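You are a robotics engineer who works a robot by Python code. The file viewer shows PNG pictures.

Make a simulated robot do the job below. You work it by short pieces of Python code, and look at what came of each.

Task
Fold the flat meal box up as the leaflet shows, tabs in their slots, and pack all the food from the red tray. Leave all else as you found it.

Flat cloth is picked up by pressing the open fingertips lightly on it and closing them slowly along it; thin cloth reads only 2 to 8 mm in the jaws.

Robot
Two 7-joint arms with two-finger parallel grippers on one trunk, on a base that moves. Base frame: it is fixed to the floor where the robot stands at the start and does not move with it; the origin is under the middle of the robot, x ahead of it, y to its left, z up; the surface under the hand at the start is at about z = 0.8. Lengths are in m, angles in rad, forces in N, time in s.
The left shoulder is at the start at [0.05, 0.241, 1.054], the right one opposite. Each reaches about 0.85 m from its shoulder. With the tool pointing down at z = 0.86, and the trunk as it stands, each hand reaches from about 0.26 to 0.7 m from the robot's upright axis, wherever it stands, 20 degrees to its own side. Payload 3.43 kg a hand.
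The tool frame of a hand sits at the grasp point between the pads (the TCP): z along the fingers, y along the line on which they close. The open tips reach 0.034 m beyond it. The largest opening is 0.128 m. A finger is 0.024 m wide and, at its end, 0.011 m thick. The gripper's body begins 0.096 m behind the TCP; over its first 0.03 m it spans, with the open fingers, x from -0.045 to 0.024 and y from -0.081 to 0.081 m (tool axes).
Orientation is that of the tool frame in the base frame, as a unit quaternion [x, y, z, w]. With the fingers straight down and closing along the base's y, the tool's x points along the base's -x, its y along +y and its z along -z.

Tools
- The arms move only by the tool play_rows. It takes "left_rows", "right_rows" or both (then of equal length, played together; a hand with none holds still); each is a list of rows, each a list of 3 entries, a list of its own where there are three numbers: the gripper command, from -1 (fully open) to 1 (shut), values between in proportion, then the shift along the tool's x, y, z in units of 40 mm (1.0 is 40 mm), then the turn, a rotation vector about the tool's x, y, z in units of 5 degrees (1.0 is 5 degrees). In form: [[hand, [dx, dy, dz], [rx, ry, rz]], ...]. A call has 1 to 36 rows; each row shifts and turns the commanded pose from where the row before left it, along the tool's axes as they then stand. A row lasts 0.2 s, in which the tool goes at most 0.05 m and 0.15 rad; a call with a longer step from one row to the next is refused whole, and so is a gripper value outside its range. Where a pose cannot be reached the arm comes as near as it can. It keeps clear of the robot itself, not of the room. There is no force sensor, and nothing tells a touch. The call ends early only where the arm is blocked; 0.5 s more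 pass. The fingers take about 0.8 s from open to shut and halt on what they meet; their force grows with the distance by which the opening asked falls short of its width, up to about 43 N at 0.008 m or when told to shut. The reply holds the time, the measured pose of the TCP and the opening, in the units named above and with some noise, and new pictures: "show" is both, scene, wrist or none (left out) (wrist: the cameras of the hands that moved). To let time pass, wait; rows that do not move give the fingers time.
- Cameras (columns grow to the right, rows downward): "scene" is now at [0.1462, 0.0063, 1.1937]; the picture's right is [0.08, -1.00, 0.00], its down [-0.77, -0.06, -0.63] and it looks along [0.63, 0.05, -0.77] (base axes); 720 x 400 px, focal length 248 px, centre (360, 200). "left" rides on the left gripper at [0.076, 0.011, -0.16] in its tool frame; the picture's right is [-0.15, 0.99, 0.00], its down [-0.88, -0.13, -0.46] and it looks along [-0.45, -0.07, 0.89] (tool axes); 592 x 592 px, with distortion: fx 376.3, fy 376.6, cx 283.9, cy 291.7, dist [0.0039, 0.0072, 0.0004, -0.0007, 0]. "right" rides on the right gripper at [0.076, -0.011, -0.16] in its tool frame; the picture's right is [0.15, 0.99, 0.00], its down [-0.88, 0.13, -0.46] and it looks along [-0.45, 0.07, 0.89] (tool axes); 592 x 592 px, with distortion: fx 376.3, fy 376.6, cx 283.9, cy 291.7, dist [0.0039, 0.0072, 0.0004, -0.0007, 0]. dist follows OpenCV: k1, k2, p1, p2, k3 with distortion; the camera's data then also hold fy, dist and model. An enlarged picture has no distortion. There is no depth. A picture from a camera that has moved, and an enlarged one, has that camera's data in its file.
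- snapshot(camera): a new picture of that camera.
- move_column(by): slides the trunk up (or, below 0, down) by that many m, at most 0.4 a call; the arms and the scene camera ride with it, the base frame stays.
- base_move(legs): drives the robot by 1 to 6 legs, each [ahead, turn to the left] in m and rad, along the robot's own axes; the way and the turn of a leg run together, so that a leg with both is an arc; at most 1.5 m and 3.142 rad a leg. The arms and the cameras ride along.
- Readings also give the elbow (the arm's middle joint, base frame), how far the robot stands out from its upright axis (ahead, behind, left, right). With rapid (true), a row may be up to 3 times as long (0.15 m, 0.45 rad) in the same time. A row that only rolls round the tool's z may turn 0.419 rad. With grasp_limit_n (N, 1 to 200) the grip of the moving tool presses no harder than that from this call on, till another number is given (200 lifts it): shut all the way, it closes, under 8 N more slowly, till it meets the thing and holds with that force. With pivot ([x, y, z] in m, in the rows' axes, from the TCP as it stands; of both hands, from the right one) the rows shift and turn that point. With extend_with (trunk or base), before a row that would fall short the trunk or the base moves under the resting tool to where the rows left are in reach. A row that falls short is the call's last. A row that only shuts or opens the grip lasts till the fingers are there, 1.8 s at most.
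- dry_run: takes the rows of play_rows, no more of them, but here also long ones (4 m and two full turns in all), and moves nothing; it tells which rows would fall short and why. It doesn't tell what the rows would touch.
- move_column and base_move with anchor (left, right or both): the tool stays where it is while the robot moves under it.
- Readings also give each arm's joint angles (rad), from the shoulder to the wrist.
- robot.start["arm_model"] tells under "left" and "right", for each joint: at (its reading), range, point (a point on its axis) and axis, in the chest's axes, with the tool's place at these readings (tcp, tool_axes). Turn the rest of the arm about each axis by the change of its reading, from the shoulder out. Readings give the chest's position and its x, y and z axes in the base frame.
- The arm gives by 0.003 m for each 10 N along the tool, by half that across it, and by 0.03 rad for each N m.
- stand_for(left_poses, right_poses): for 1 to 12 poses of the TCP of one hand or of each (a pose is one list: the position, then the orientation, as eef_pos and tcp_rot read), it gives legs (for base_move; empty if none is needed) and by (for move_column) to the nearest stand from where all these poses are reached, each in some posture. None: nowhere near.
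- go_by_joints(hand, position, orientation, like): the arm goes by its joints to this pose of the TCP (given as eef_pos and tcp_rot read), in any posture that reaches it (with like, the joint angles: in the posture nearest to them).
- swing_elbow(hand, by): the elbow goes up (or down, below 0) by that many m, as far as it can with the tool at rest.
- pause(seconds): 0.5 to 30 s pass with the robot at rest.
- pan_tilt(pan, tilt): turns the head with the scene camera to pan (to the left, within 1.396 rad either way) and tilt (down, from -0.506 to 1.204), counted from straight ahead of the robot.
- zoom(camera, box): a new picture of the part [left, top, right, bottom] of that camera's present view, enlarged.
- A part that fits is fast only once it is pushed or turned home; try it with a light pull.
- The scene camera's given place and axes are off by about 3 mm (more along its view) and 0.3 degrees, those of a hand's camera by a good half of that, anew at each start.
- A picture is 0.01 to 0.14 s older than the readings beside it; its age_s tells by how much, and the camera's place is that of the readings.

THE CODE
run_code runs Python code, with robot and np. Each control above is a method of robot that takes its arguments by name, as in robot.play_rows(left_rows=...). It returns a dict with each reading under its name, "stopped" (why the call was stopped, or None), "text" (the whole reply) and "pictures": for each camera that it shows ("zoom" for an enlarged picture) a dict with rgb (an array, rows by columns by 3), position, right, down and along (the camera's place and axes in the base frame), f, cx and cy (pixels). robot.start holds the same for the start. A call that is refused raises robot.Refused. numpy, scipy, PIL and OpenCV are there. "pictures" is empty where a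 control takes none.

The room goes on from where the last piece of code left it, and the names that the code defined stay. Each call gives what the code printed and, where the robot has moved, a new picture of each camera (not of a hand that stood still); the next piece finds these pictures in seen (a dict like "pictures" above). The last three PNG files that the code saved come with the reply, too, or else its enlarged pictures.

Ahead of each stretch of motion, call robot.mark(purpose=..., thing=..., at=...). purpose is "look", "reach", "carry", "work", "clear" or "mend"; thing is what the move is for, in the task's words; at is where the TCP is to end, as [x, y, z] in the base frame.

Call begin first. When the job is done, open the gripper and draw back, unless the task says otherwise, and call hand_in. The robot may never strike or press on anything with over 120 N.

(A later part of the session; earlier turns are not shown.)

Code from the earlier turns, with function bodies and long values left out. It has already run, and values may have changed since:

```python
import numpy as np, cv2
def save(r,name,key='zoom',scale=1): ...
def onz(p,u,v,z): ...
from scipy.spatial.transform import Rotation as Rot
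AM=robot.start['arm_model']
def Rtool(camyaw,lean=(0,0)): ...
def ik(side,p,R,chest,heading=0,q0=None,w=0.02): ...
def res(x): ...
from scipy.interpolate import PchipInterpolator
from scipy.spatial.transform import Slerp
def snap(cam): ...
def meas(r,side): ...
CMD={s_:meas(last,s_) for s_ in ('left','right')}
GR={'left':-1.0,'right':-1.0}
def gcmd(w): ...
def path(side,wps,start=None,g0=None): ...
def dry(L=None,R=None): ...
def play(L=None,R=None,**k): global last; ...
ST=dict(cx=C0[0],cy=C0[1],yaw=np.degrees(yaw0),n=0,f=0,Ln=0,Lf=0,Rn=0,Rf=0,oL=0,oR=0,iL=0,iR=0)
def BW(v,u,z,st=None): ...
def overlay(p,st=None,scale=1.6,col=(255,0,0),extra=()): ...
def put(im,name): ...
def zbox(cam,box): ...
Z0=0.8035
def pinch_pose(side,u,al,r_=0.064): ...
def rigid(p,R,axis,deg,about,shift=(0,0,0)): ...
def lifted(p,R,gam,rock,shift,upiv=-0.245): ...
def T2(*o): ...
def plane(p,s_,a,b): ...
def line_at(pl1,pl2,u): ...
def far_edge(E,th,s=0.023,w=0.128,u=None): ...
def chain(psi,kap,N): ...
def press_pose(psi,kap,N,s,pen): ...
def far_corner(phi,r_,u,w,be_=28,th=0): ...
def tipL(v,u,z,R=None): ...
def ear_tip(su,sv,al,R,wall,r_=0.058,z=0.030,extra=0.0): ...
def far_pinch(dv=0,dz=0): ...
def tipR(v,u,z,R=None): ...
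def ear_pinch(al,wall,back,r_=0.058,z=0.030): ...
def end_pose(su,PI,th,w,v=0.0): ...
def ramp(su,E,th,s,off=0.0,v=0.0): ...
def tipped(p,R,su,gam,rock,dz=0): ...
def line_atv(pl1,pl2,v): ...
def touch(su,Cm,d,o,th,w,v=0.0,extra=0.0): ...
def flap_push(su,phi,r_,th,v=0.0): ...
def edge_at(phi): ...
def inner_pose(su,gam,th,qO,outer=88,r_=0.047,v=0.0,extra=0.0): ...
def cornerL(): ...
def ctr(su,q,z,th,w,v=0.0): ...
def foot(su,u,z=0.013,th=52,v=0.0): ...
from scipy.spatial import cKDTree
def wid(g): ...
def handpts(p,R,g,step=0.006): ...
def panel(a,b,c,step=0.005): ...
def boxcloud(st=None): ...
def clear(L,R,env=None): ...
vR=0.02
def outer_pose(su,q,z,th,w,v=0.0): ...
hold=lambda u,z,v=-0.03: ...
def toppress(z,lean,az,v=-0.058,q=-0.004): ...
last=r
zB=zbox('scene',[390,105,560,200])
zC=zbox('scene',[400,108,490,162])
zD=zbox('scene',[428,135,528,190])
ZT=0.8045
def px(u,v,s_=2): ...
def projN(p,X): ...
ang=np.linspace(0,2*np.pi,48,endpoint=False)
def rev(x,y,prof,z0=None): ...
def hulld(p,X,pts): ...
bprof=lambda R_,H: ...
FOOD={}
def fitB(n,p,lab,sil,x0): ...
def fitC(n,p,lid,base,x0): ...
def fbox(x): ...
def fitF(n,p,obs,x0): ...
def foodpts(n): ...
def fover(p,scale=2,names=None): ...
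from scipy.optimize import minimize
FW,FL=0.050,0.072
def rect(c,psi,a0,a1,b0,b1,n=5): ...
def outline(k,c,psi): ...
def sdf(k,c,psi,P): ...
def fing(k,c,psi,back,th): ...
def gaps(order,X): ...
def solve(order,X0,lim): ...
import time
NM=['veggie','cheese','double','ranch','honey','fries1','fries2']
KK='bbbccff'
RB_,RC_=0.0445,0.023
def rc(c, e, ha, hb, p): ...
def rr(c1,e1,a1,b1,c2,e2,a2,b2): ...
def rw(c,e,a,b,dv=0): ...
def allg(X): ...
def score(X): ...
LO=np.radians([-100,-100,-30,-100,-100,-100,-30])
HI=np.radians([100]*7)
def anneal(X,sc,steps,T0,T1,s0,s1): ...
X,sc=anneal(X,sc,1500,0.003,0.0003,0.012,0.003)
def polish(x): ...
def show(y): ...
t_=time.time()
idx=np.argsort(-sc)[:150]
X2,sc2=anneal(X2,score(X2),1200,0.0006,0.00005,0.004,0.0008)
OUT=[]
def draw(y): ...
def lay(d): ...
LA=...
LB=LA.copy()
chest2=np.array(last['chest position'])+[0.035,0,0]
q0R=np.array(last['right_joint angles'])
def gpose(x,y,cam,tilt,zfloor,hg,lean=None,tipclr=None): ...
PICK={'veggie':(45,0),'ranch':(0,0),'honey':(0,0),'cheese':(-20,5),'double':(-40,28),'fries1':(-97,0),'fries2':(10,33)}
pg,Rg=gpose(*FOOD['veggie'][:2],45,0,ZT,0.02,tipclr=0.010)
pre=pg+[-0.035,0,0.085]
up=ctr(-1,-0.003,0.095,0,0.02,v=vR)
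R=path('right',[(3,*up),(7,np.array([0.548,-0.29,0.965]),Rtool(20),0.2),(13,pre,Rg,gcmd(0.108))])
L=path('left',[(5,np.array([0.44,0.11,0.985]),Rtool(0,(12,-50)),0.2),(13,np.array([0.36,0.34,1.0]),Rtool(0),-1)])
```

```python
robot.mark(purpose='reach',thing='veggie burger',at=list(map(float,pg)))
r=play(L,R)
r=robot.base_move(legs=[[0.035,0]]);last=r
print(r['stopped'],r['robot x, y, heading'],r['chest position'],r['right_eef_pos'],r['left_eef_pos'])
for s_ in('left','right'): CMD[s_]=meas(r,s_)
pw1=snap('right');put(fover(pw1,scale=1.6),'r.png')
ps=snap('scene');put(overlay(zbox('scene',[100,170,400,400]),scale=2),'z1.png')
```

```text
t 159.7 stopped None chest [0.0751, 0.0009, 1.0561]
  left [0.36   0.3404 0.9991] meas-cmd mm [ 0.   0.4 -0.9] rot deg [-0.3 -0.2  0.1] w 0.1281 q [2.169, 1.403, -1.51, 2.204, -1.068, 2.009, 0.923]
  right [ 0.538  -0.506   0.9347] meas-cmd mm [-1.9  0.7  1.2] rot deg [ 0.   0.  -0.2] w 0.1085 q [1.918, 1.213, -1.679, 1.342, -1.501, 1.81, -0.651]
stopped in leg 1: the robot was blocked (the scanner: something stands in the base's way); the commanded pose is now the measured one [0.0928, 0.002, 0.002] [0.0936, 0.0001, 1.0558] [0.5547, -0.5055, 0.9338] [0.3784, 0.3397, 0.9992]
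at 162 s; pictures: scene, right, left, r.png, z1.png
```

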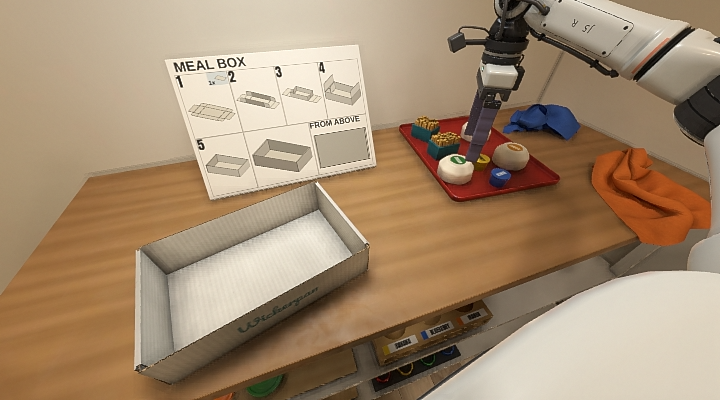

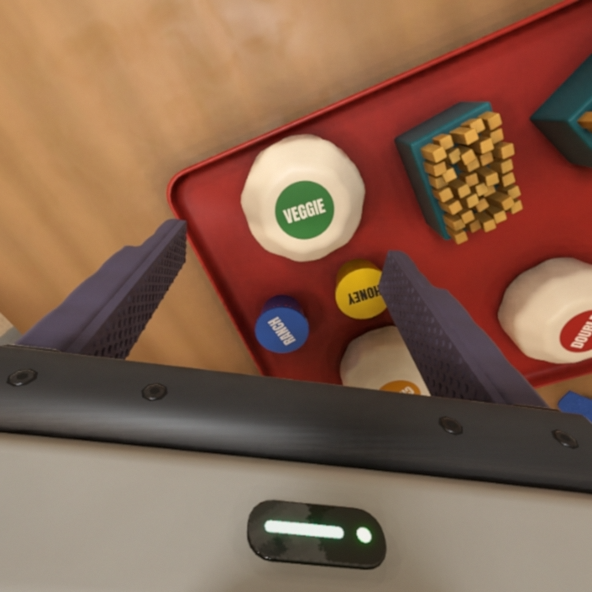

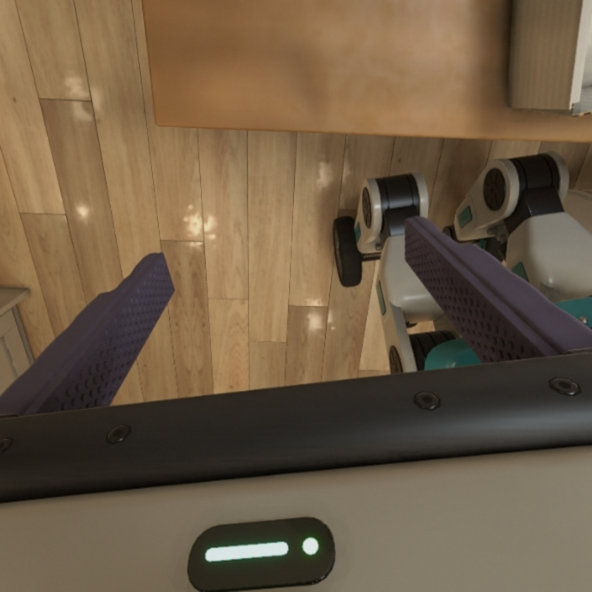

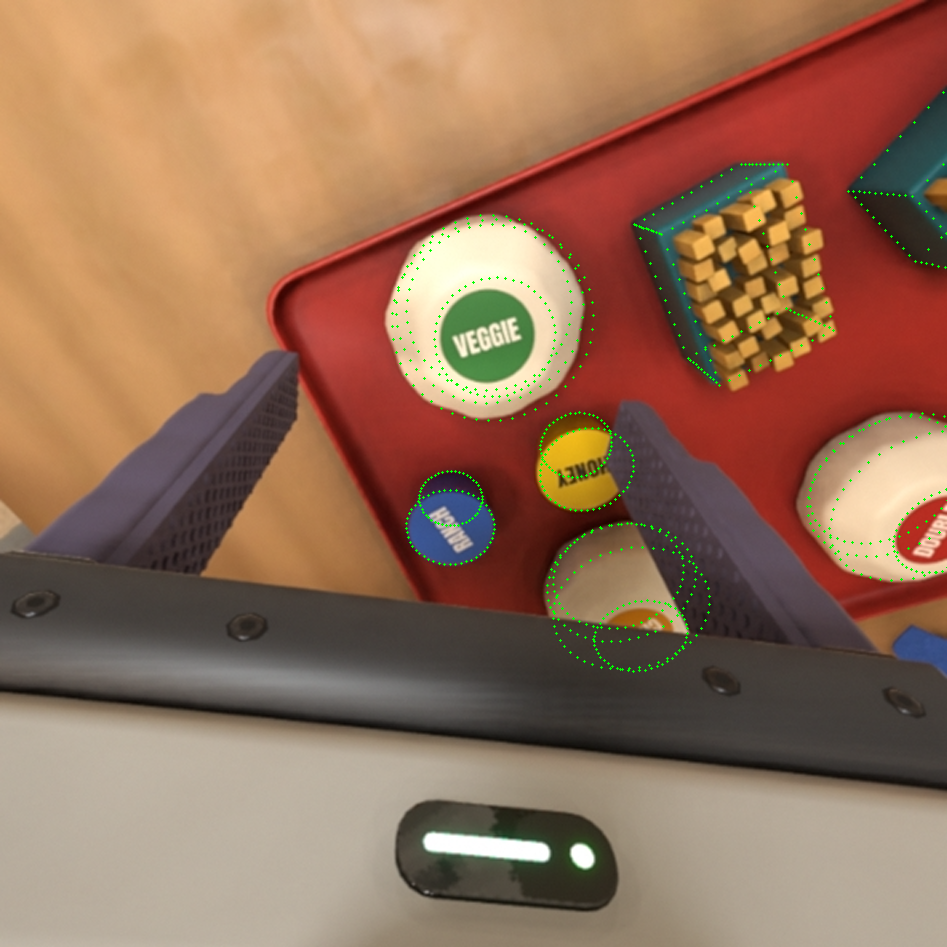

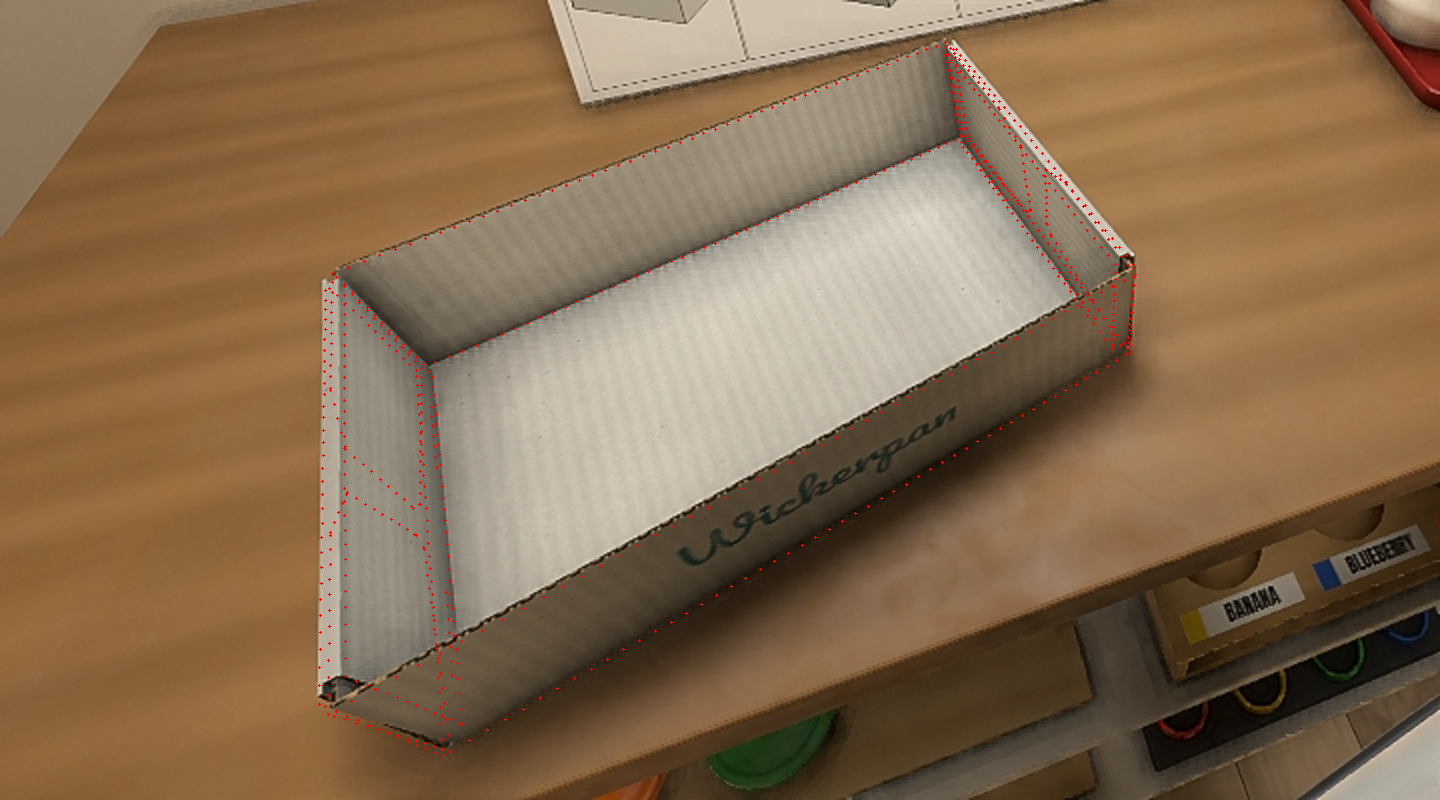

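```python
zw=zbox('right',[225,95,535,405]);save(zw,'z1.png',scale=1.6)
for n,a,b in[('veggie',(zD,2,357,316),(pw1,1.6,487,336)),('ranch',(zD,2,959,510),(pw1,1.6,451,527)),('honey',(zD,2,684,293),(pw1,1.6,583,468))]:
    print(n,T2(a,b),FOOD[n])
print('f1 bottom corner',T2((zC,2,524,737),(pw1,1.6,634,223)),fbox(FOOD['fries1'])[(-1,1,0)])
print('f1 top corner',T2((zC,2,420,434),(pw1,1.6,786,164)),fbox(FOOD['fries1'])[(1,1,1)])
print('tray corner',T2((zB,2,505,741),(pw1,1.6,275,293)))
```

```text
veggie (array([ 0.5732, -0.5035,  0.8548]), array([0.4, 0.4])) [ 0.5749 -0.5067  0.0437  0.0489]
ranch (array([ 0.4983, -0.5785,  0.8338]), array([0.5, 0.5])) [ 0.4982 -0.5784  0.0226  0.0298  0.7735]
honey (array([ 0.5703, -0.59  ,  0.8338]), array([0.8, 0.8])) [ 0.5714 -0.5921  0.0228  0.0288  0.8279]
f1 bottom corner (array([ 0.6498, -0.5136,  0.8045]), array([0.5, 0.5])) [ 0.6501 -0.514   0.8045]
f1 top corner (array([ 0.6982, -0.5196,  0.8448]), array([0., 0.])) [ 0.6987 -0.5202  0.8446]
tray corner (array([ 0.5028, -0.4389,  0.8142]), array([0.1, 0.1]))
at 162 s; pictures: z1.png
```

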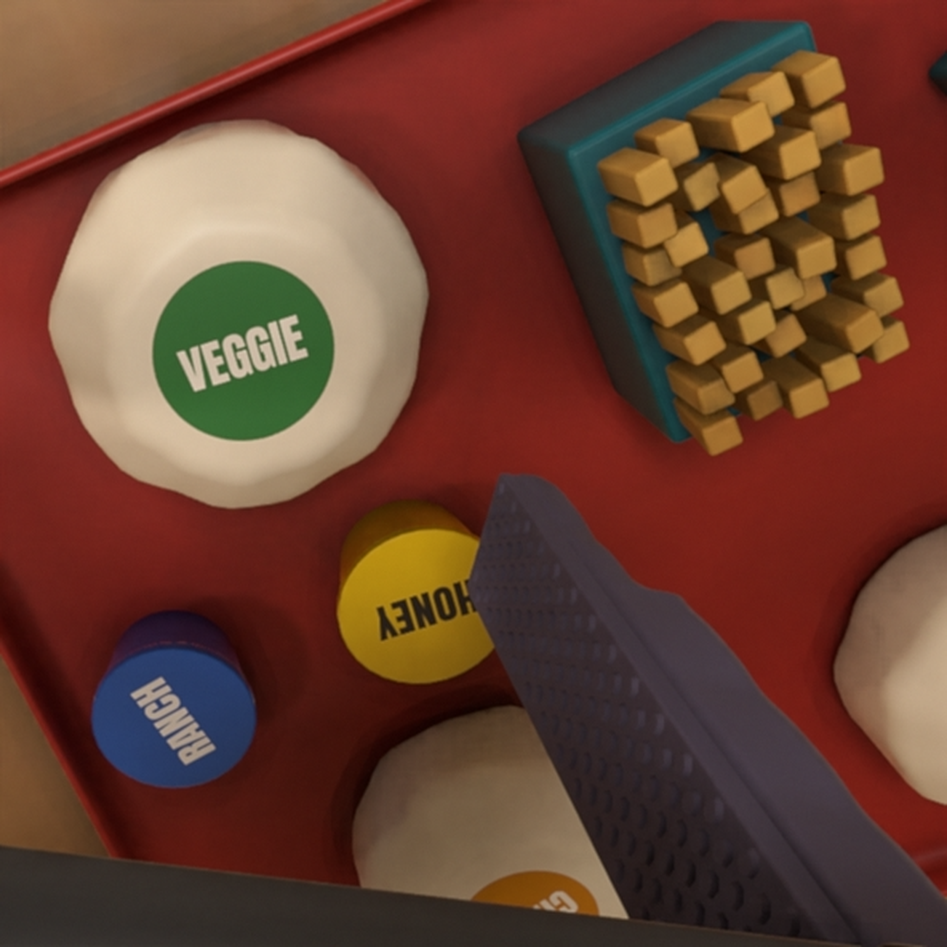

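```python
FOOD['veggie'][:2]=[0.5732,-0.5040];FOOD['honey'][:2]=[0.5703,-0.5905];FOOD['fries1'][:2]+=[-0.0004,0.0005]
TT=np.tan(np.radians([0,6,30,0,0,10,35]))
y,g_=polish(LB);print(round(g_,4));show(y);LB=y;LAY={n:LB[i,:3].copy() for i,n in enumerate(NM)}
def food_cloud(n):
    x=FOOD[n]
    if n.startswith('fries'):
        c,s_=np.cos(x[2]),np.sin(x[2]);o=[]
        for k,z0,z1 in((1,0,x[5]),(0.94,x[5],0.068)):
            G=np.stack(np.meshgrid(np.linspace(-1,1,16),np.linspace(-1,1,16),np.linspace(0,1,9),indexing='ij'),-1);m=np.ones(G.shape[:3],bool);m[1:-1,1:-1,1:-1]=False;G=G[m]
            a,b=G[:,0]*x[3]/2*k,G[:,1]*x[4]/2*k;o.append(np.c_[x[0]+c*a-s_*b,x[1]+s_*a+c*b,ZT+z0+G[:,2]*(z1-z0)])
        return np.vstack(o)
    pr_=np.array([(x[2]*x[4],0),(x[2],x[3]),(0,x[3])] if n in('ranch','honey') else bprof(x[2],x[3])+[(0,x[3])])
    return rev(x[0],x[1],np.vstack([np.linspace(a,b,6) for a,b in zip(pr_[:-1],pr_[1:])]))
RIM=np.array([[0.503,-0.436,.817],[0.428,-0.72,.817],[0.781,-0.816,.817],[0.856,-0.533,.817]])
STATIC=np.vstack([np.linspace(RIM[i],RIM[(i+1)%4],80) for i in range(4)]+[panel(np.array([0.79,0.07,0.80]),np.array([0.725,-0.35,0.80]),np.array([0.87,0.055,1.09]),0.01)])
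def env(skip=()): return np.vstack([boxcloud(),STATIC]+[food_cloud(n) for n in FOOD if n not in skip])
def flow(side,wps,vmax=0.044,wmax=0.13,v0=0.012,v1=0.007,k0=0.5,k1=0.4):
    p0,R0=CMD[side];P=np.array([p0]+[w[0] for w in wps]);Rs=Rot.from_matrix([R0]+[w[1] for w in wps]);G=[GR[side]]+[w[2] for w in wps]
    s_=np.r_[0,np.cumsum(np.linalg.norm(np.diff(P,axis=0),axis=1)+1e-4)];ss=np.linspace(0,s_[-1],600)
    Q=PchipInterpolator(s_,P)(ss);sl=Slerp(s_,Rs);RR=sl(ss);ds=np.linalg.norm(np.diff(Q,axis=0),axis=1);da=(RR[1:]*RR[:-1].inv()).magnitude()
    d=np.cumsum(ds);v=np.minimum(vmax,np.minimum(v0+k0*d,v1+k1*(d[-1]-d)));t=np.r_[0,np.cumsum(np.maximum(ds/v,da/wmax)+1e-9)]
    n=int(np.ceil(t[-1]));si=np.minimum(np.interp(np.arange(1,n+1)*t[-1]/n,t,ss),s_[-1]);pp=PchipInterpolator(s_,P)
    return [(pp(a),sl(a).as_matrix(),float(np.interp(a,s_,G))) for a in si]
def check(R,item=None,held=None,skip=()):
    T_=cKDTree(env(skip=(item,)+tuple(skip)));o=[];o2=[]
    for p,Rm,g in R:
        if held is not None: g=gcmd(held['w']);o2.append(T_.query(held['pts']@Rm.T+p)[0].min())
        H=handpts(p,Rm,g,0.005);o.append(T_.query(H)[0].min())
    print('hand-env',np.round(np.array(o)*1000).astype(int).tolist())
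    if o2: print('item-env',np.round(np.array(o2)*1000).astype(int).tolist())
    elif item: Ti=cKDTree(food_cloud(item));print('hand-item',[int(round(Ti.query(handpts(*a,0.005))[0].min()*1000)) for a in R])
def slerp(Ra,Rb,f): return Slerp([0,1],Rot.from_matrix([Ra,Rb]))(f).as_matrix()
GR['right']=gcmd(0.108);GR['left']=-1
pg,Rg=gpose(*FOOD['veggie'][:2],45,0,ZT,0.02,tipclr=0.009)
R=flow('right',[(pg+[0,0,0.05],Rg,gcmd(0.108)),(pg,Rg,gcmd(0.108))])
check(R,'veggie');print(dry(None,R))
robot.mark(purpose='reach',thing='veggie burger',at=list(map(float,pg)))
r=play(None,R+[(pg,Rg,1)],grasp_limit_n=12)
put(fover(snap('right'),scale=1.5,names=['veggie']),'r.png')
```

```text
0.0073
[('veggie', 0.037, 0.086, 43), ('ranch', 0.007, -0.119, -75), ('honey', 0.057, -0.099, 0), ('cheese', 0.041, -0.015, 37), ('double', -0.042, -0.063, -1), ('fries1', -0.051, 0.097, 0), ('fries2', -0.045, 0.029, 90)]
hand-env [34, 21, 16, 14, 6, 5]
hand-item [42, 32, 17, 11, 11, 11]
right_rows 6 max step 0.022 m 0.003 rad
every row is in reach
None
t 166.1 stopped None chest [0.0936, 0.0001, 1.0558]
  left [0.3784 0.3397 0.9992] meas-cmd mm [0. 0. 0.] rot deg [0. 0. 0.] w 0.1281 q [2.168, 1.403, -1.51, 2.206, -1.07, 2.009, 0.923]
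  right [ 0.5748 -0.5042  0.8479] meas-cmd mm [ 1.6 -0.2  0.4] rot deg [-0.   0.1  0.1] w 0.0824 q [1.735, 1.196, -1.71, 1.325, -1.515, 1.599, -0.661]
at 166 s; pictures: scene, right, r.png
```

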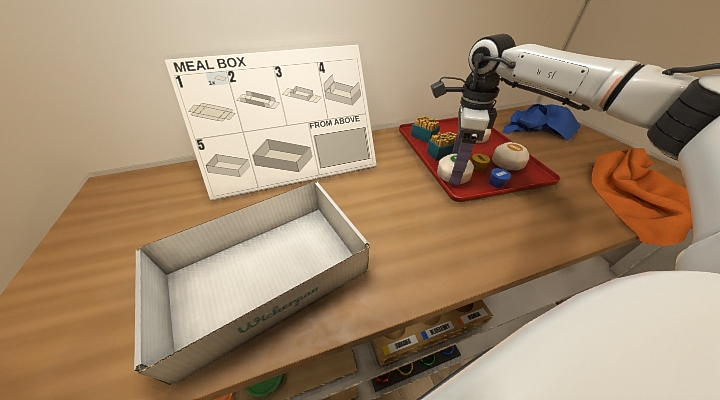

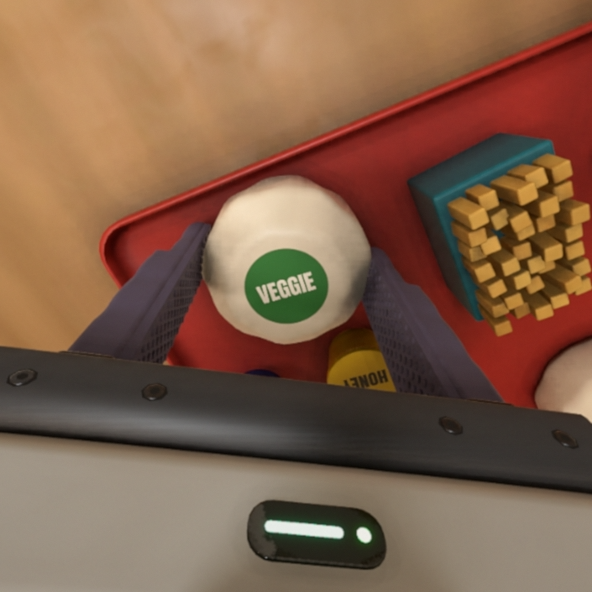

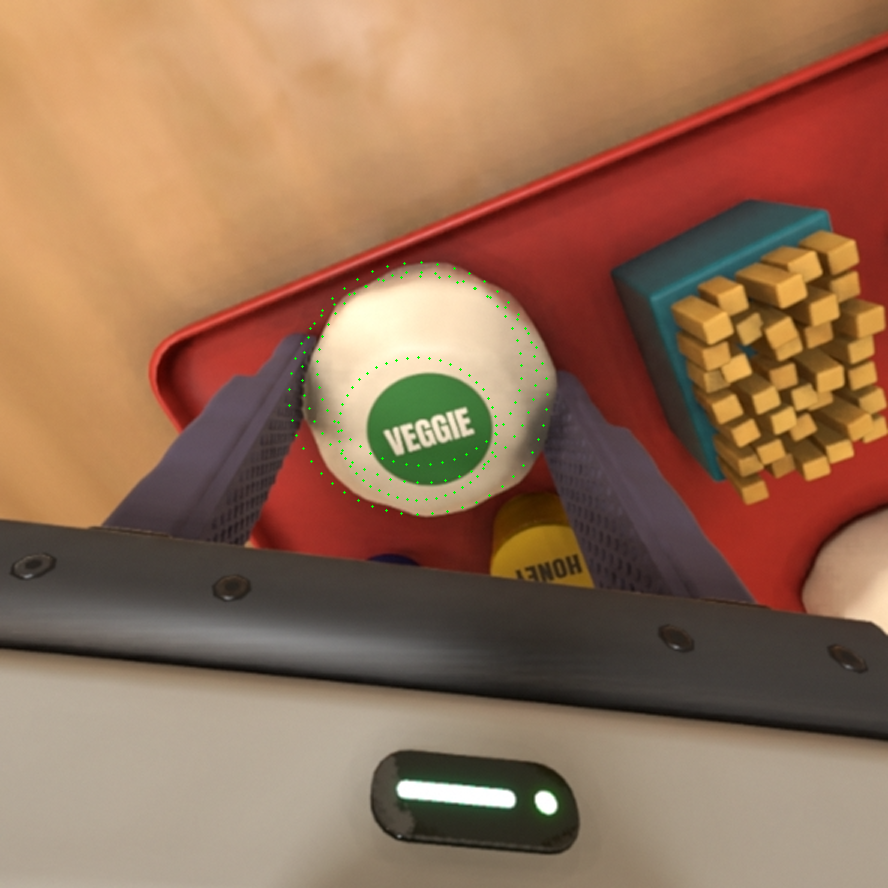

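```python
def plan_carry(n,cam,via=None,hi=0.10,dz=-0.003,dvu=(0,0)):
    p0,R0=CMD['right'];c0=np.array([*FOOD[n][:2],ZT]);v,u,psi=LAY[n];c1=BW(v+dvu[0],u+dvu[1],0);c1[2]=ZT+dz
    da=np.degrees(psi)+ST['yaw']-cam
    p1,R1=rigid(p0,R0,[0,0,1],da,c0,c1-c0);Z=np.array([0,0,1.])
    Rf=lambda f:Rot.from_euler('z',da*f,degrees=True).as_matrix()@R0
    mid=[np.array([*via,p0[2]+hi+0.005])] if via is not None else []
    a=(mid[0] if mid else p1)-p0;a[2]=0;a/=np.linalg.norm(a);b=p1-(mid[0] if mid else p0);b[2]=0;b/=np.linalg.norm(b)
    W=[(p0+0.06*Z,R0,1),(p0+0.06*a+(hi-0.008)*Z,Rf(0.1),1)]+[(m,Rf(0.4),1) for m in mid]+[(p1-0.05*b+(hi+0.006)*Z,Rf(0.96),1),(p1+0.082*Z,R1,1),(p1,R1,1)]
    R=flow('right',W,v1=0.005,k1=0.35)
    held={'w':last['right_width']+0.002,'pts':(food_cloud(n)-p0)@R0}
    check(R,n,held);print(dry(None,R))
    return R,c1,da
def placed(n,c1,da):
    FOOD[n][:2]=c1[:2]
    if n.startswith('fries'): FOOD[n][2]+=np.radians(da)
R,c1,da=plan_carry('veggie',45)
```

```text
hand-env [16, 28, 36, 60, 90, 107, 114, 74, 42, 36, 37, 38, 45, 44, 43, 31, 15, 11, 10, 10, 10, 10]
item-env [9, 28, 42, 68, 82, 98, 118, 77, 40, 27, 28, 33, 42, 40, 39, 29, 19, 18, 16, 16, 15, 15]
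right_rows 22 max step 0.044 m 0.002 rad
every row is in reach
None
at 166 s; pictures: scene
```

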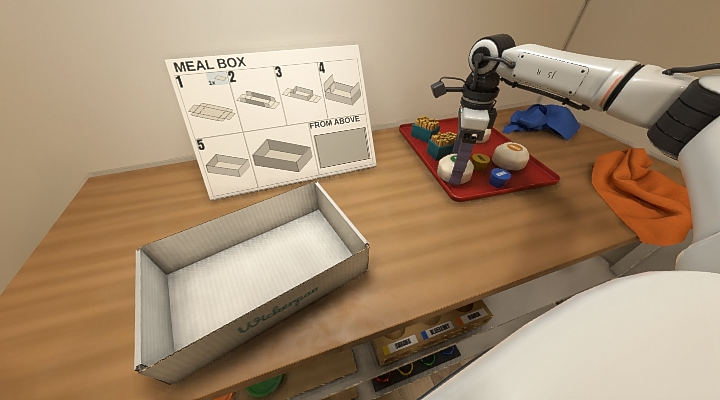

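```python
robot.mark(purpose='carry',thing='veggie burger',at=list(map(float,R[-1][0])))
r=play(None,R);placed('veggie',c1,da)
pw=snap('right');im=fover(pw,scale=1.5,names=['veggie']);put(im,'r.png');put(overlay(pw,scale=1.5),'r2.png')
```

```text
t 170.8 stopped None chest [0.0929, 0.0007, 1.0561]
  left [0.3783 0.3397 0.9994] meas-cmd mm [-0.1  0.   0.2] rot deg [ 0.  -0.1  0. ] w 0.1281 q [2.168, 1.405, -1.511, 2.208, -1.072, 2.007, 0.922]
  right [0.5558 0.0833 0.8462] meas-cmd mm [-0.4  0.7  1.7] rot deg [-0.1 -0.3 -0. ] w 0.0824 q [1.724, -0.079, -1.702, 1.21, -1.381, 1.492, 0.459]
at 171 s; pictures: scene, right, r.png, r2.png
```

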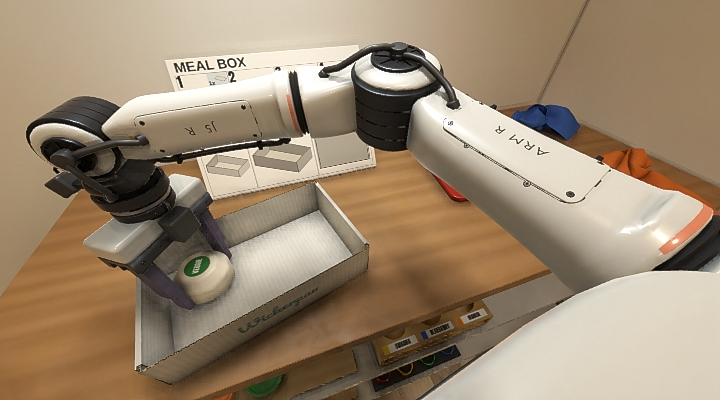

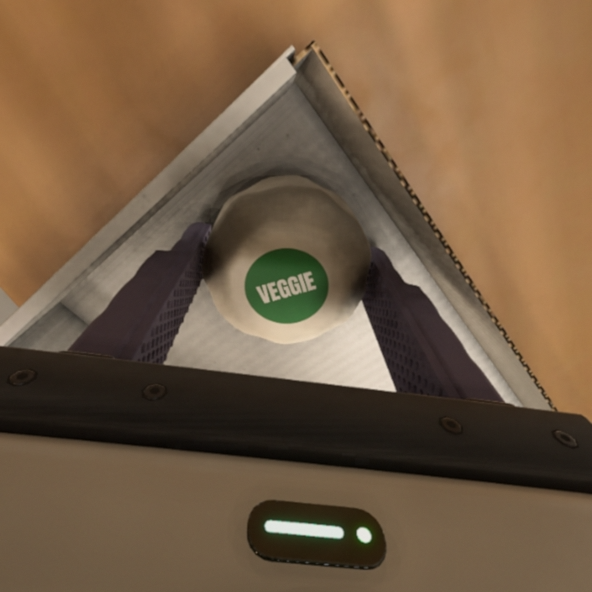

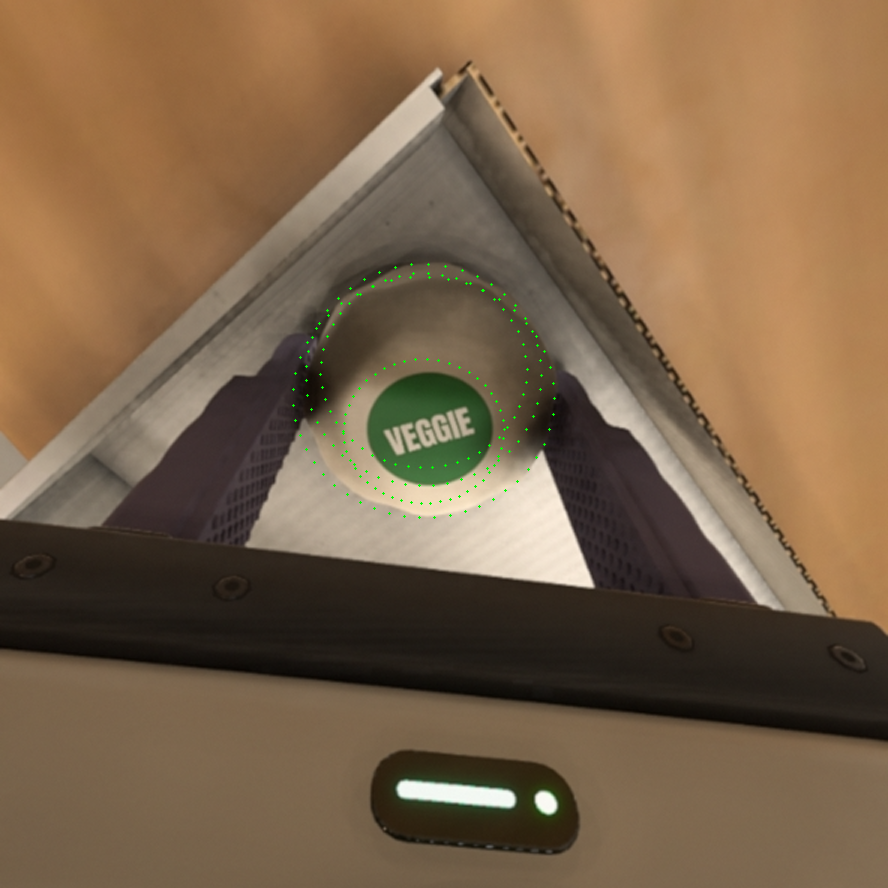

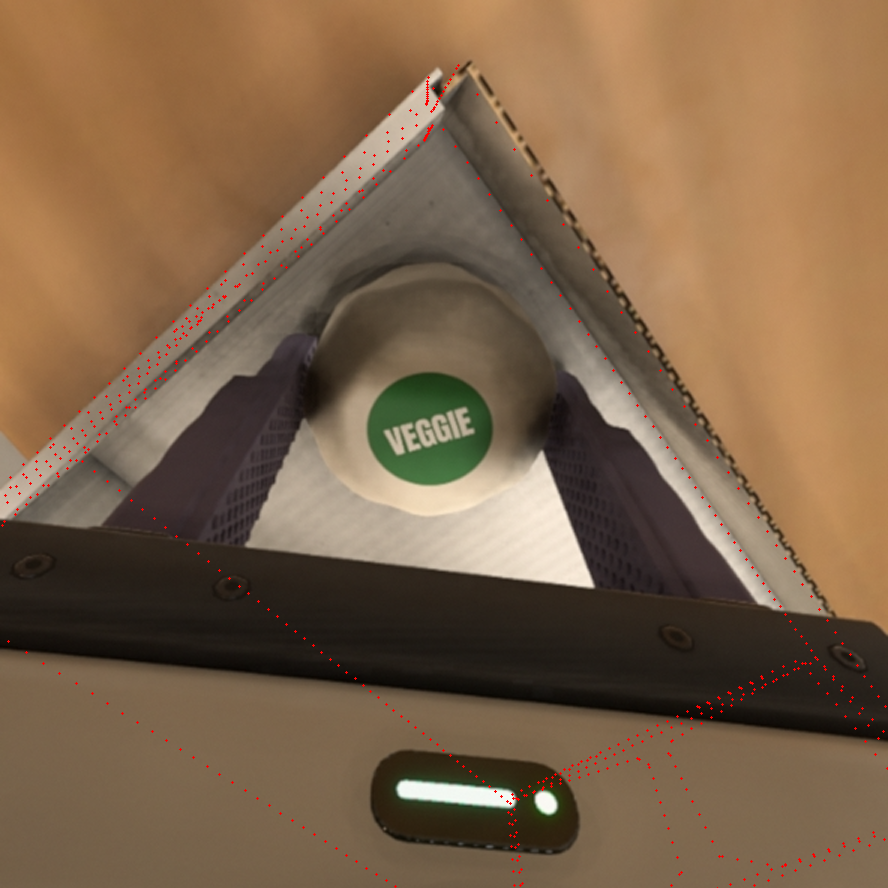

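```python
def release(n,extra=0.0085):
    p0,R0=CMD['right'];w=last['right_width']+extra
    robot.mark(purpose='clear',thing=n,at=list(map(float,p0)))
    return play(None,[(p0,R0,gcmd(w))])
def plan_reach(n,cam,tilt,w,tipclr,hg=0.02,via=None,prev=None,lean=None,app=0.07):
    p0,R0=CMD['right'];g0=GR['right'];Z=np.array([0,0,1.]);pg,Rg=gpose(*FOOD[n][:2],cam,tilt,ZT,hg,lean=lean,tipclr=tipclr);g1=gcmd(w)
    mid=[np.array([*via,max(p0[2],pg[2])+0.105])] if via is not None else []
    a=(mid[0] if mid else pg)-p0;a[2]=0;a/=np.linalg.norm(a);b=pg-(mid[0] if mid else p0);b[2]=0;b/=np.linalg.norm(b)
    top=pg+app*Z
    W=[(p0+0.074*Z,R0,g0),(p0+0.05*a+0.098*Z,slerp(R0,Rg,0.05),g0+(g1-g0)*0.1)]+[(m,slerp(R0,Rg,0.6),g1) for m in mid]+[(top-0.06*b+0.027*Z,slerp(R0,Rg,0.96),g1),(top,Rg,g1),(pg,Rg,g1)]
    R=flow('right',W,v1=0.008)
    check(R,n);print(dry(None,R))
    return R,pg,Rg
def grab(n,name,R,limit):
    pg,Rg,_=R[-1];robot.mark(purpose='reach',thing=name,at=list(map(float,pg)))
    r=play(None,R+[(pg,Rg,1)],grasp_limit_n=limit);put(fover(snap('right'),scale=1.5,names=[n]),'r.png');return r
r=release('veggie burger')
R,pg,Rg=plan_reach('ranch',-15,0,0.068,0.011)
```

```text
t 171.5 stopped None chest [0.093, 0.0008, 1.0559]
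  left [0.3783 0.3398 0.9992] meas-cmd mm [-0.1  0.1  0. ] rot deg [0. 0. 0.] w 0.1281 q [2.166, 1.405, -1.511, 2.208, -1.072, 2.007, 0.923]
  right [0.5565 0.0832 0.8433] meas-cmd mm [ 0.3  0.6 -1.2] rot deg [-0.1 -0.2 -0. ] w 0.0905 q [1.721, -0.077, -1.703, 1.213, -1.382, 1.489, 0.461]
hand-env [2, 9, 18, 38, 46, 54, 37, 32, 40, 33, 50, 87, 108, 96, 95, 96, 94, 86, 58, 39, 28, 21, 20]
hand-item [570, 575, 584, 554, 514, 474, 432, 390, 348, 307, 266, 226, 188, 151, 118, 92, 78, 73, 53, 26, 12, 12, 12]
right_rows 23 max step 0.042 m 0.078 rad
every row is in reach
None
at 172 s; pictures: scene, right
```

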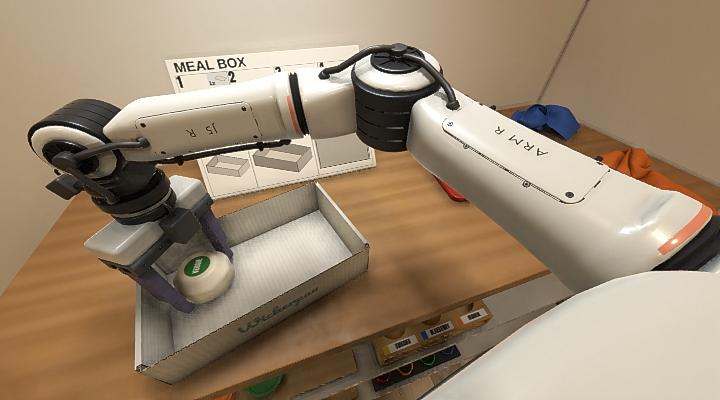

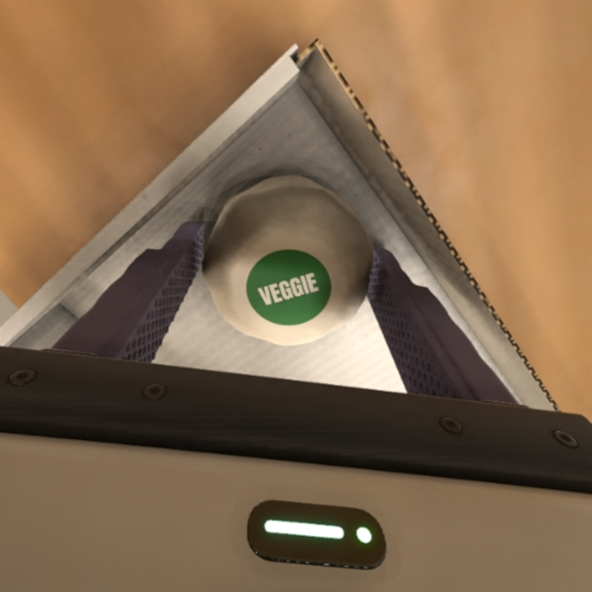

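```python
r=grab('ranch','ranch cup',R,9)
R,c1,da=plan_carry('ranch',-15)
```

```text
t 178.9 stopped None chest [0.093, 0.0008, 1.0565]
  left [0.3784 0.3397 0.9992] meas-cmd mm [0. 0. 0.] rot deg [0. 0. 0.] w 0.1281 q [2.166, 1.405, -1.511, 2.208, -1.072, 2.005, 0.922]
  right [ 0.4985 -0.58    0.85  ] meas-cmd mm [ 0.3 -1.6  0.5] rot deg [-0.2 -0.1  0.2] w 0.0429 q [1.749, 1.452, -1.682, 1.414, -1.564, 1.637, 0.22]
hand-env [24, 45, 73, 90, 93, 96, 98, 113, 119, 82, 50, 40, 27, 10, 10, 7, 7, 7, 7]
item-env [15, 33, 59, 79, 82, 85, 91, 113, 128, 86, 48, 29, 17, 11, 8, 8, 8, 8, 8]
right_rows 19 max step 0.044 m 0.110 rad
every row is in reach
None
at 179 s; pictures: scene, right, r.png
```

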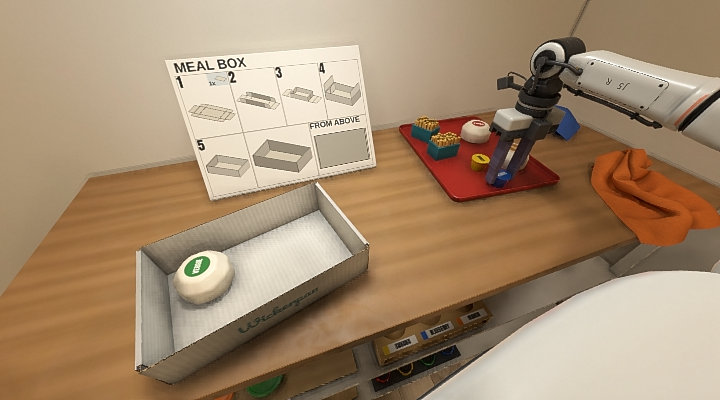

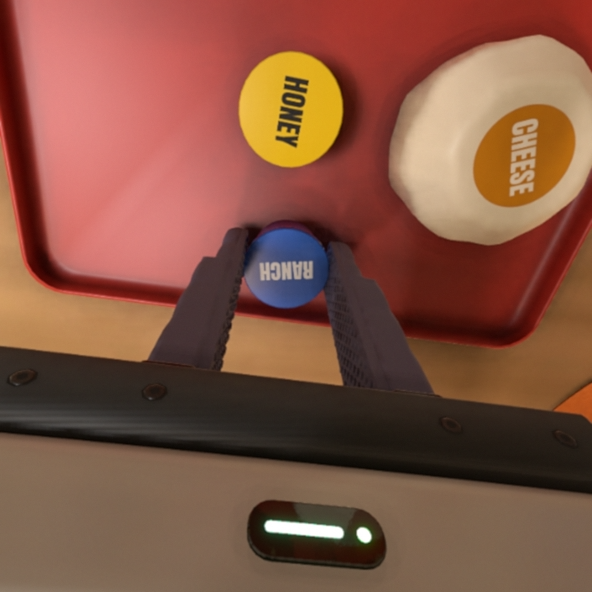

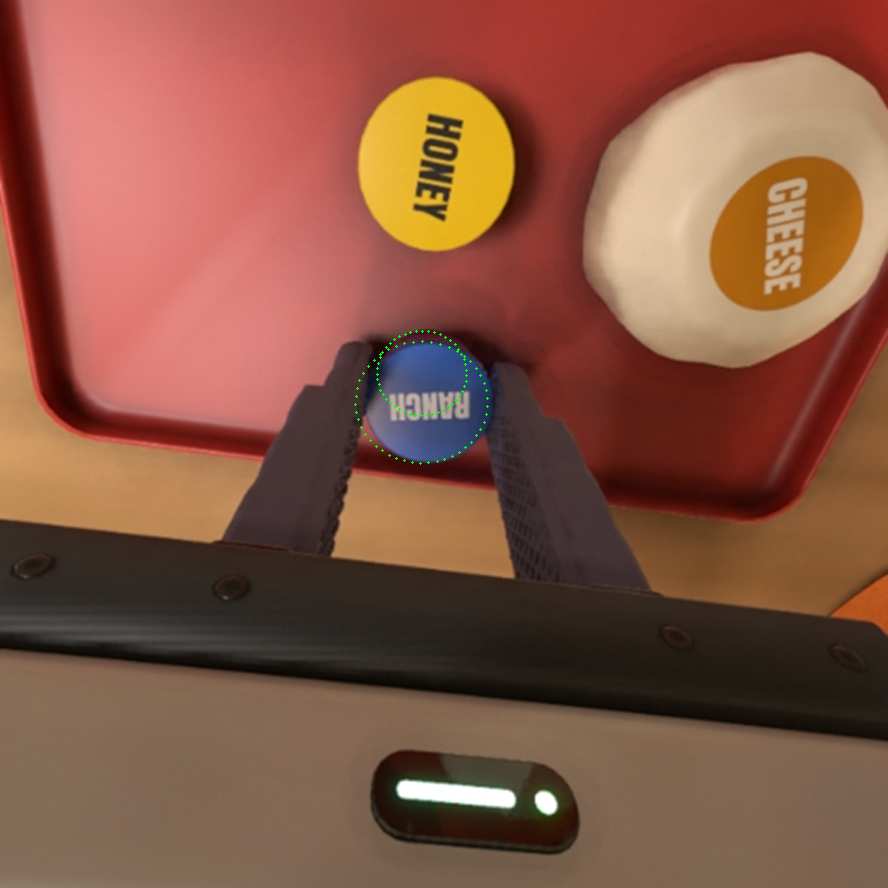

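```python
pw=snap('right')
print('honey',T2((zD,2,684,293),(pw,1.5,437,164)),onz(pw,*px(437,164,1.5),0.834),FOOD['honey'][:2])
print('cheese',T2((zD,2,1166,139),(pw,1.5,785,234)),FOOD['cheese'])
def flow(side,wps,vmax=0.044,wmax=0.13,v0=0.012,v1=0.007,k0=0.5,k1=0.4,acc=0.02):
    p0,R0=CMD[side];P=np.array([p0]+[w[0] for w in wps]);Rs=Rot.from_matrix([R0]+[w[1] for w in wps]);G=[GR[side]]+[w[2] for w in wps]
    s_=np.r_[0,np.cumsum(np.linalg.norm(np.diff(P,axis=0),axis=1)+1e-4)];ss=np.linspace(0,s_[-1],600)
    pp=PchipInterpolator(s_,P);Q=pp(ss);sl=Slerp(s_,Rs);RR=sl(ss);dQ=np.diff(Q,axis=0);ds=np.linalg.norm(dQ,axis=1);da=(RR[1:]*RR[:-1].inv()).magnitude()
    U=dQ/ds[:,None];k=max(2,int(0.012/ds.mean()));ia=np.clip(np.arange(599)+k,0,598);ib=np.clip(np.arange(599)-k,0,598);kap=np.linalg.norm(U[ia]-U[ib],axis=1)/(2*k*ds.mean())+1e-6
    d=np.cumsum(ds);v=np.minimum(np.minimum(vmax,np.sqrt(acc/kap)),np.minimum(v0+k0*d,v1+k1*(d[-1]-d)))
    for i in range(1,599): v[i]=min(v[i],np.sqrt(v[i-1]**2+2*0.012*ds[i]))
    for i in range(597,-1,-1): v[i]=min(v[i],np.sqrt(v[i+1]**2+2*0.012*ds[i]))
    t=np.r_[0,np.cumsum(np.maximum(ds/v,da/wmax)+1e-9)]
    n=int(np.ceil(t[-1]));si=np.minimum(np.interp(np.arange(1,n+1)*t[-1]/n,t,ss),s_[-1])
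    return [(pp(a),sl(a).as_matrix(),float(np.interp(a,s_,G))) for a in si]
def plan_carry(n,cam,via=None,hi=0.10,dz=-0.003,dvu=(0,0),top=0.092):
    p0,R0=CMD['right'];c0=np.array([*FOOD[n][:2],ZT]);v,u,psi=LAY[n];c1=BW(v+dvu[0],u+dvu[1],0);c1[2]=ZT+dz
    da=np.degrees(psi)+ST['yaw']-cam
    p1,R1=rigid(p0,R0,[0,0,1],da,c0,c1-c0);Z=np.array([0,0,1.])
    Rf=lambda f:Rot.from_euler('z',da*f,degrees=True).as_matrix()@R0
    mid=[np.array([*via,p0[2]+hi+0.012])] if via is not None else []
    a=(mid[0] if mid else p1)-p0;a[2]=0;a/=np.linalg.norm(a);b=p1-(mid[0] if mid else p0);b[2]=0;b/=np.linalg.norm(b)
    W=[(p0+0.055*Z,R0,1),(p0+0.06*a+(hi-0.005)*Z,Rf(0.1),1)]+[(m,Rf(0.4),1) for m in mid]+[(p1-0.045*b+(top+0.028)*Z,Rf(0.96),1),(p1+top*Z,R1,1),(p1,R1,1)]
    R=flow('right',W,v1=0.005,k1=0.35)
    held={'w':last['right_width']+0.002,'pts':(food_cloud(n)-p0)@R0}
    check(R,n,held);print(dry(None,R));print('last rows',[((a[0]-p1)*1000).round().astype(int).tolist() for a in R[-9:]])
    return R,c1,da
R,c1,da=plan_carry('ranch',-15,top=0.097)
```

```text
honey (array([ 0.5711, -0.5915,  0.8333]), array([0.5, 0.5])) [ 0.5716 -0.5912  0.834 ] [ 0.5703 -0.5905]
cheese (array([ 0.5447, -0.6812,  0.8538]), array([0.5, 0.5])) [ 0.5454 -0.682   0.0431  0.0495]
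hand-env [24, 44, 65, 81, 96, 102, 107, 114, 134, 114, 82, 62, 59, 47, 29, 10, 10, 7, 7, 7, 7]
item-env [15, 32, 51, 70, 85, 91, 96, 109, 134, 120, 83, 54, 48, 36, 21, 11, 8, 8, 8, 8, 8]
right_rows 21 max step 0.044 m 0.108 rad
every row is in reach
None
last rows [[-4, -41, 125], [-1, -12, 113], [0, 0, 93], [0, 0, 64], [0, 0, 41], [0, 0, 25], [0, 0, 14], [0, 0, 6], [0, 0, 0]]
at 179 s; pictures: scene
```

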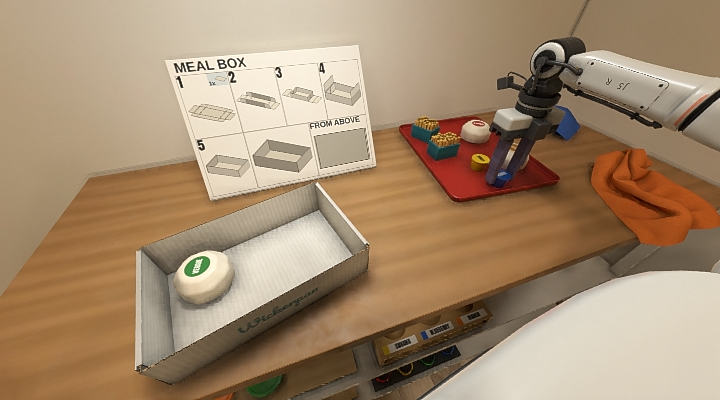

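```python
FOOD['honey'][:2]=[0.571,-0.591];FOOD['cheese'][:2]=[0.5447,-0.6812]
robot.mark(purpose='carry',thing='ranch cup',at=list(map(float,R[-1][0])))
r=play(None,R);placed('ranch',c1,da)
pw=snap('right');im=fover(pw,scale=1.5,names=['ranch']);put(im,'r.png');put(overlay(pw,scale=1.5),'r2.png')
```

```text
t 183.4 stopped None chest [0.0941, 0.0005, 1.0577]
  left [0.3782 0.3398 0.9994] meas-cmd mm [-0.2  0.1  0.2] rot deg [ 0.  -0.1  0. ] w 0.1281 q [2.164, 1.407, -1.513, 2.211, -1.075, 2.004, 0.922]
  right [ 0.5417 -0.1235  0.8473] meas-cmd mm [0.8 0.6 0.8] rot deg [ 0.1  0.1 -0.1] w 0.0425 q [1.73, 0.581, -1.691, 1.78, -1.447, 1.508, 2.423]
at 183 s; pictures: scene, right, r.png, r2.png
```

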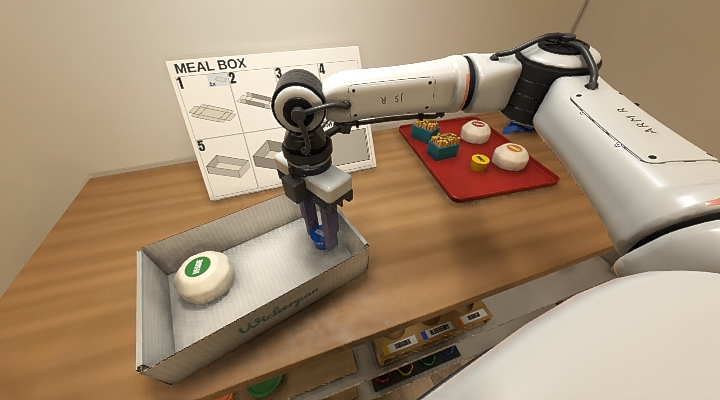

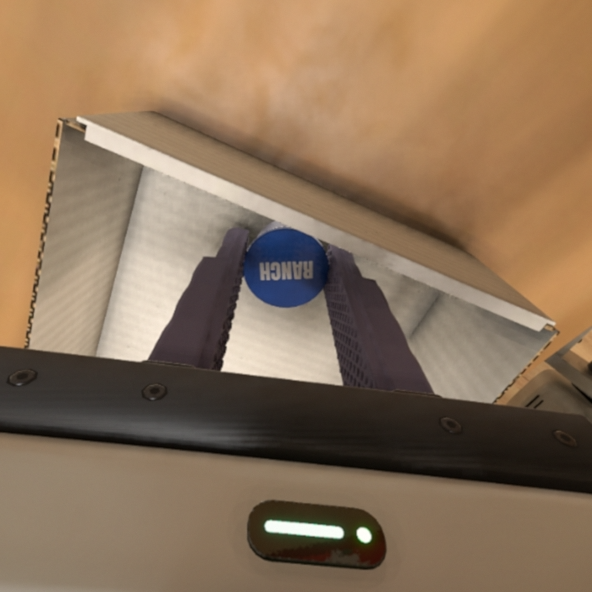

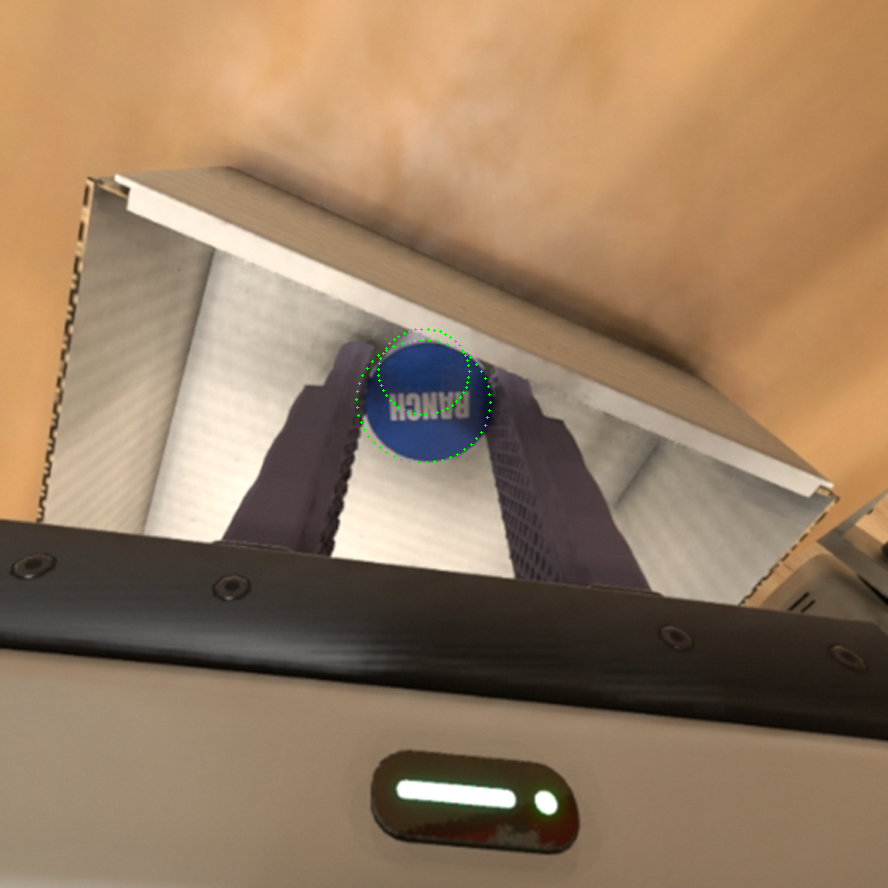

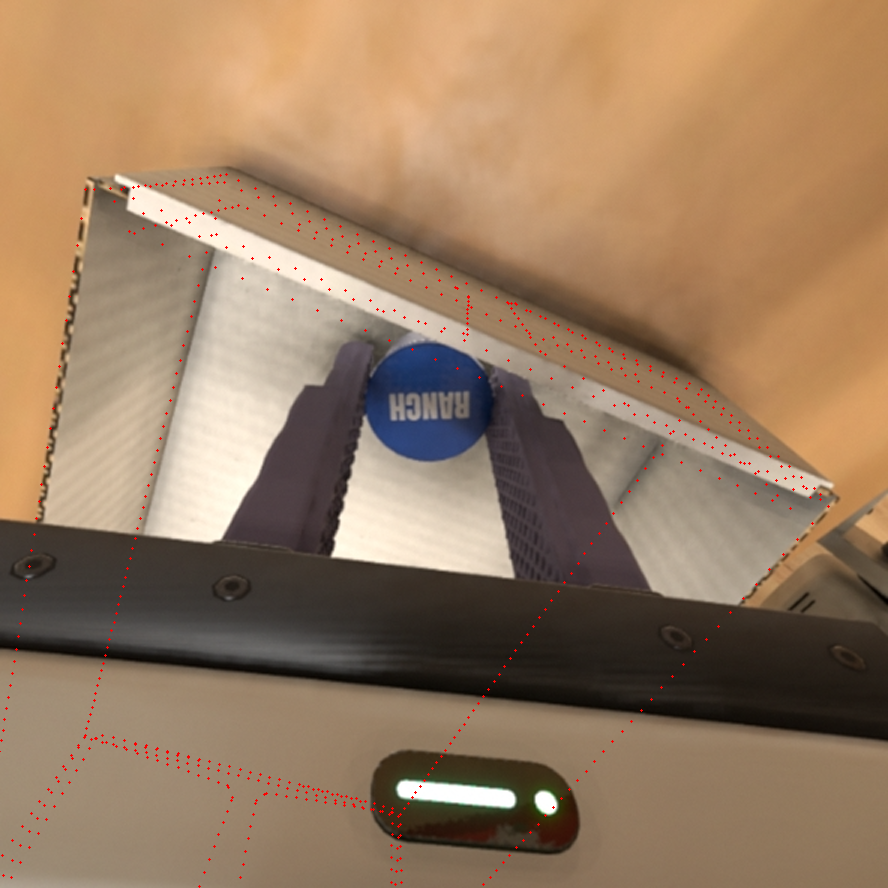

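```python
r=release('ranch cup')
R,pg,Rg=plan_reach('honey',35,0,0.066,0.010)
```

```text
t 184.3 stopped None chest [0.0943, 0.0004, 1.0575]
  left [0.3784 0.3397 0.9993] meas-cmd mm [0.  0.  0.1] rot deg [0. 0. 0.] w 0.1281 q [2.164, 1.407, -1.513, 2.211, -1.073, 2.004, 0.922]
  right [ 0.5406 -0.1238  0.8453] meas-cmd mm [-0.3  0.3 -1.2] rot deg [ 0.1 -0.1 -0.1] w 0.0511 q [1.728, 0.585, -1.693, 1.784, -1.449, 1.506, 2.424]
hand-env [4, 9, 10, 21, 31, 32, 42, 60, 81, 104, 122, 108, 98, 94, 93, 79, 71, 64, 56, 53, 48, 30, 20, 20, 20]
hand-item [382, 394, 410, 410, 389, 358, 329, 300, 272, 244, 216, 190, 164, 141, 120, 100, 86, 79, 77, 66, 51, 25, 11, 10, 10]
right_rows 25 max step 0.033 m 0.125 rad
every row is in reach
None
at 184 s; pictures: scene, right
```

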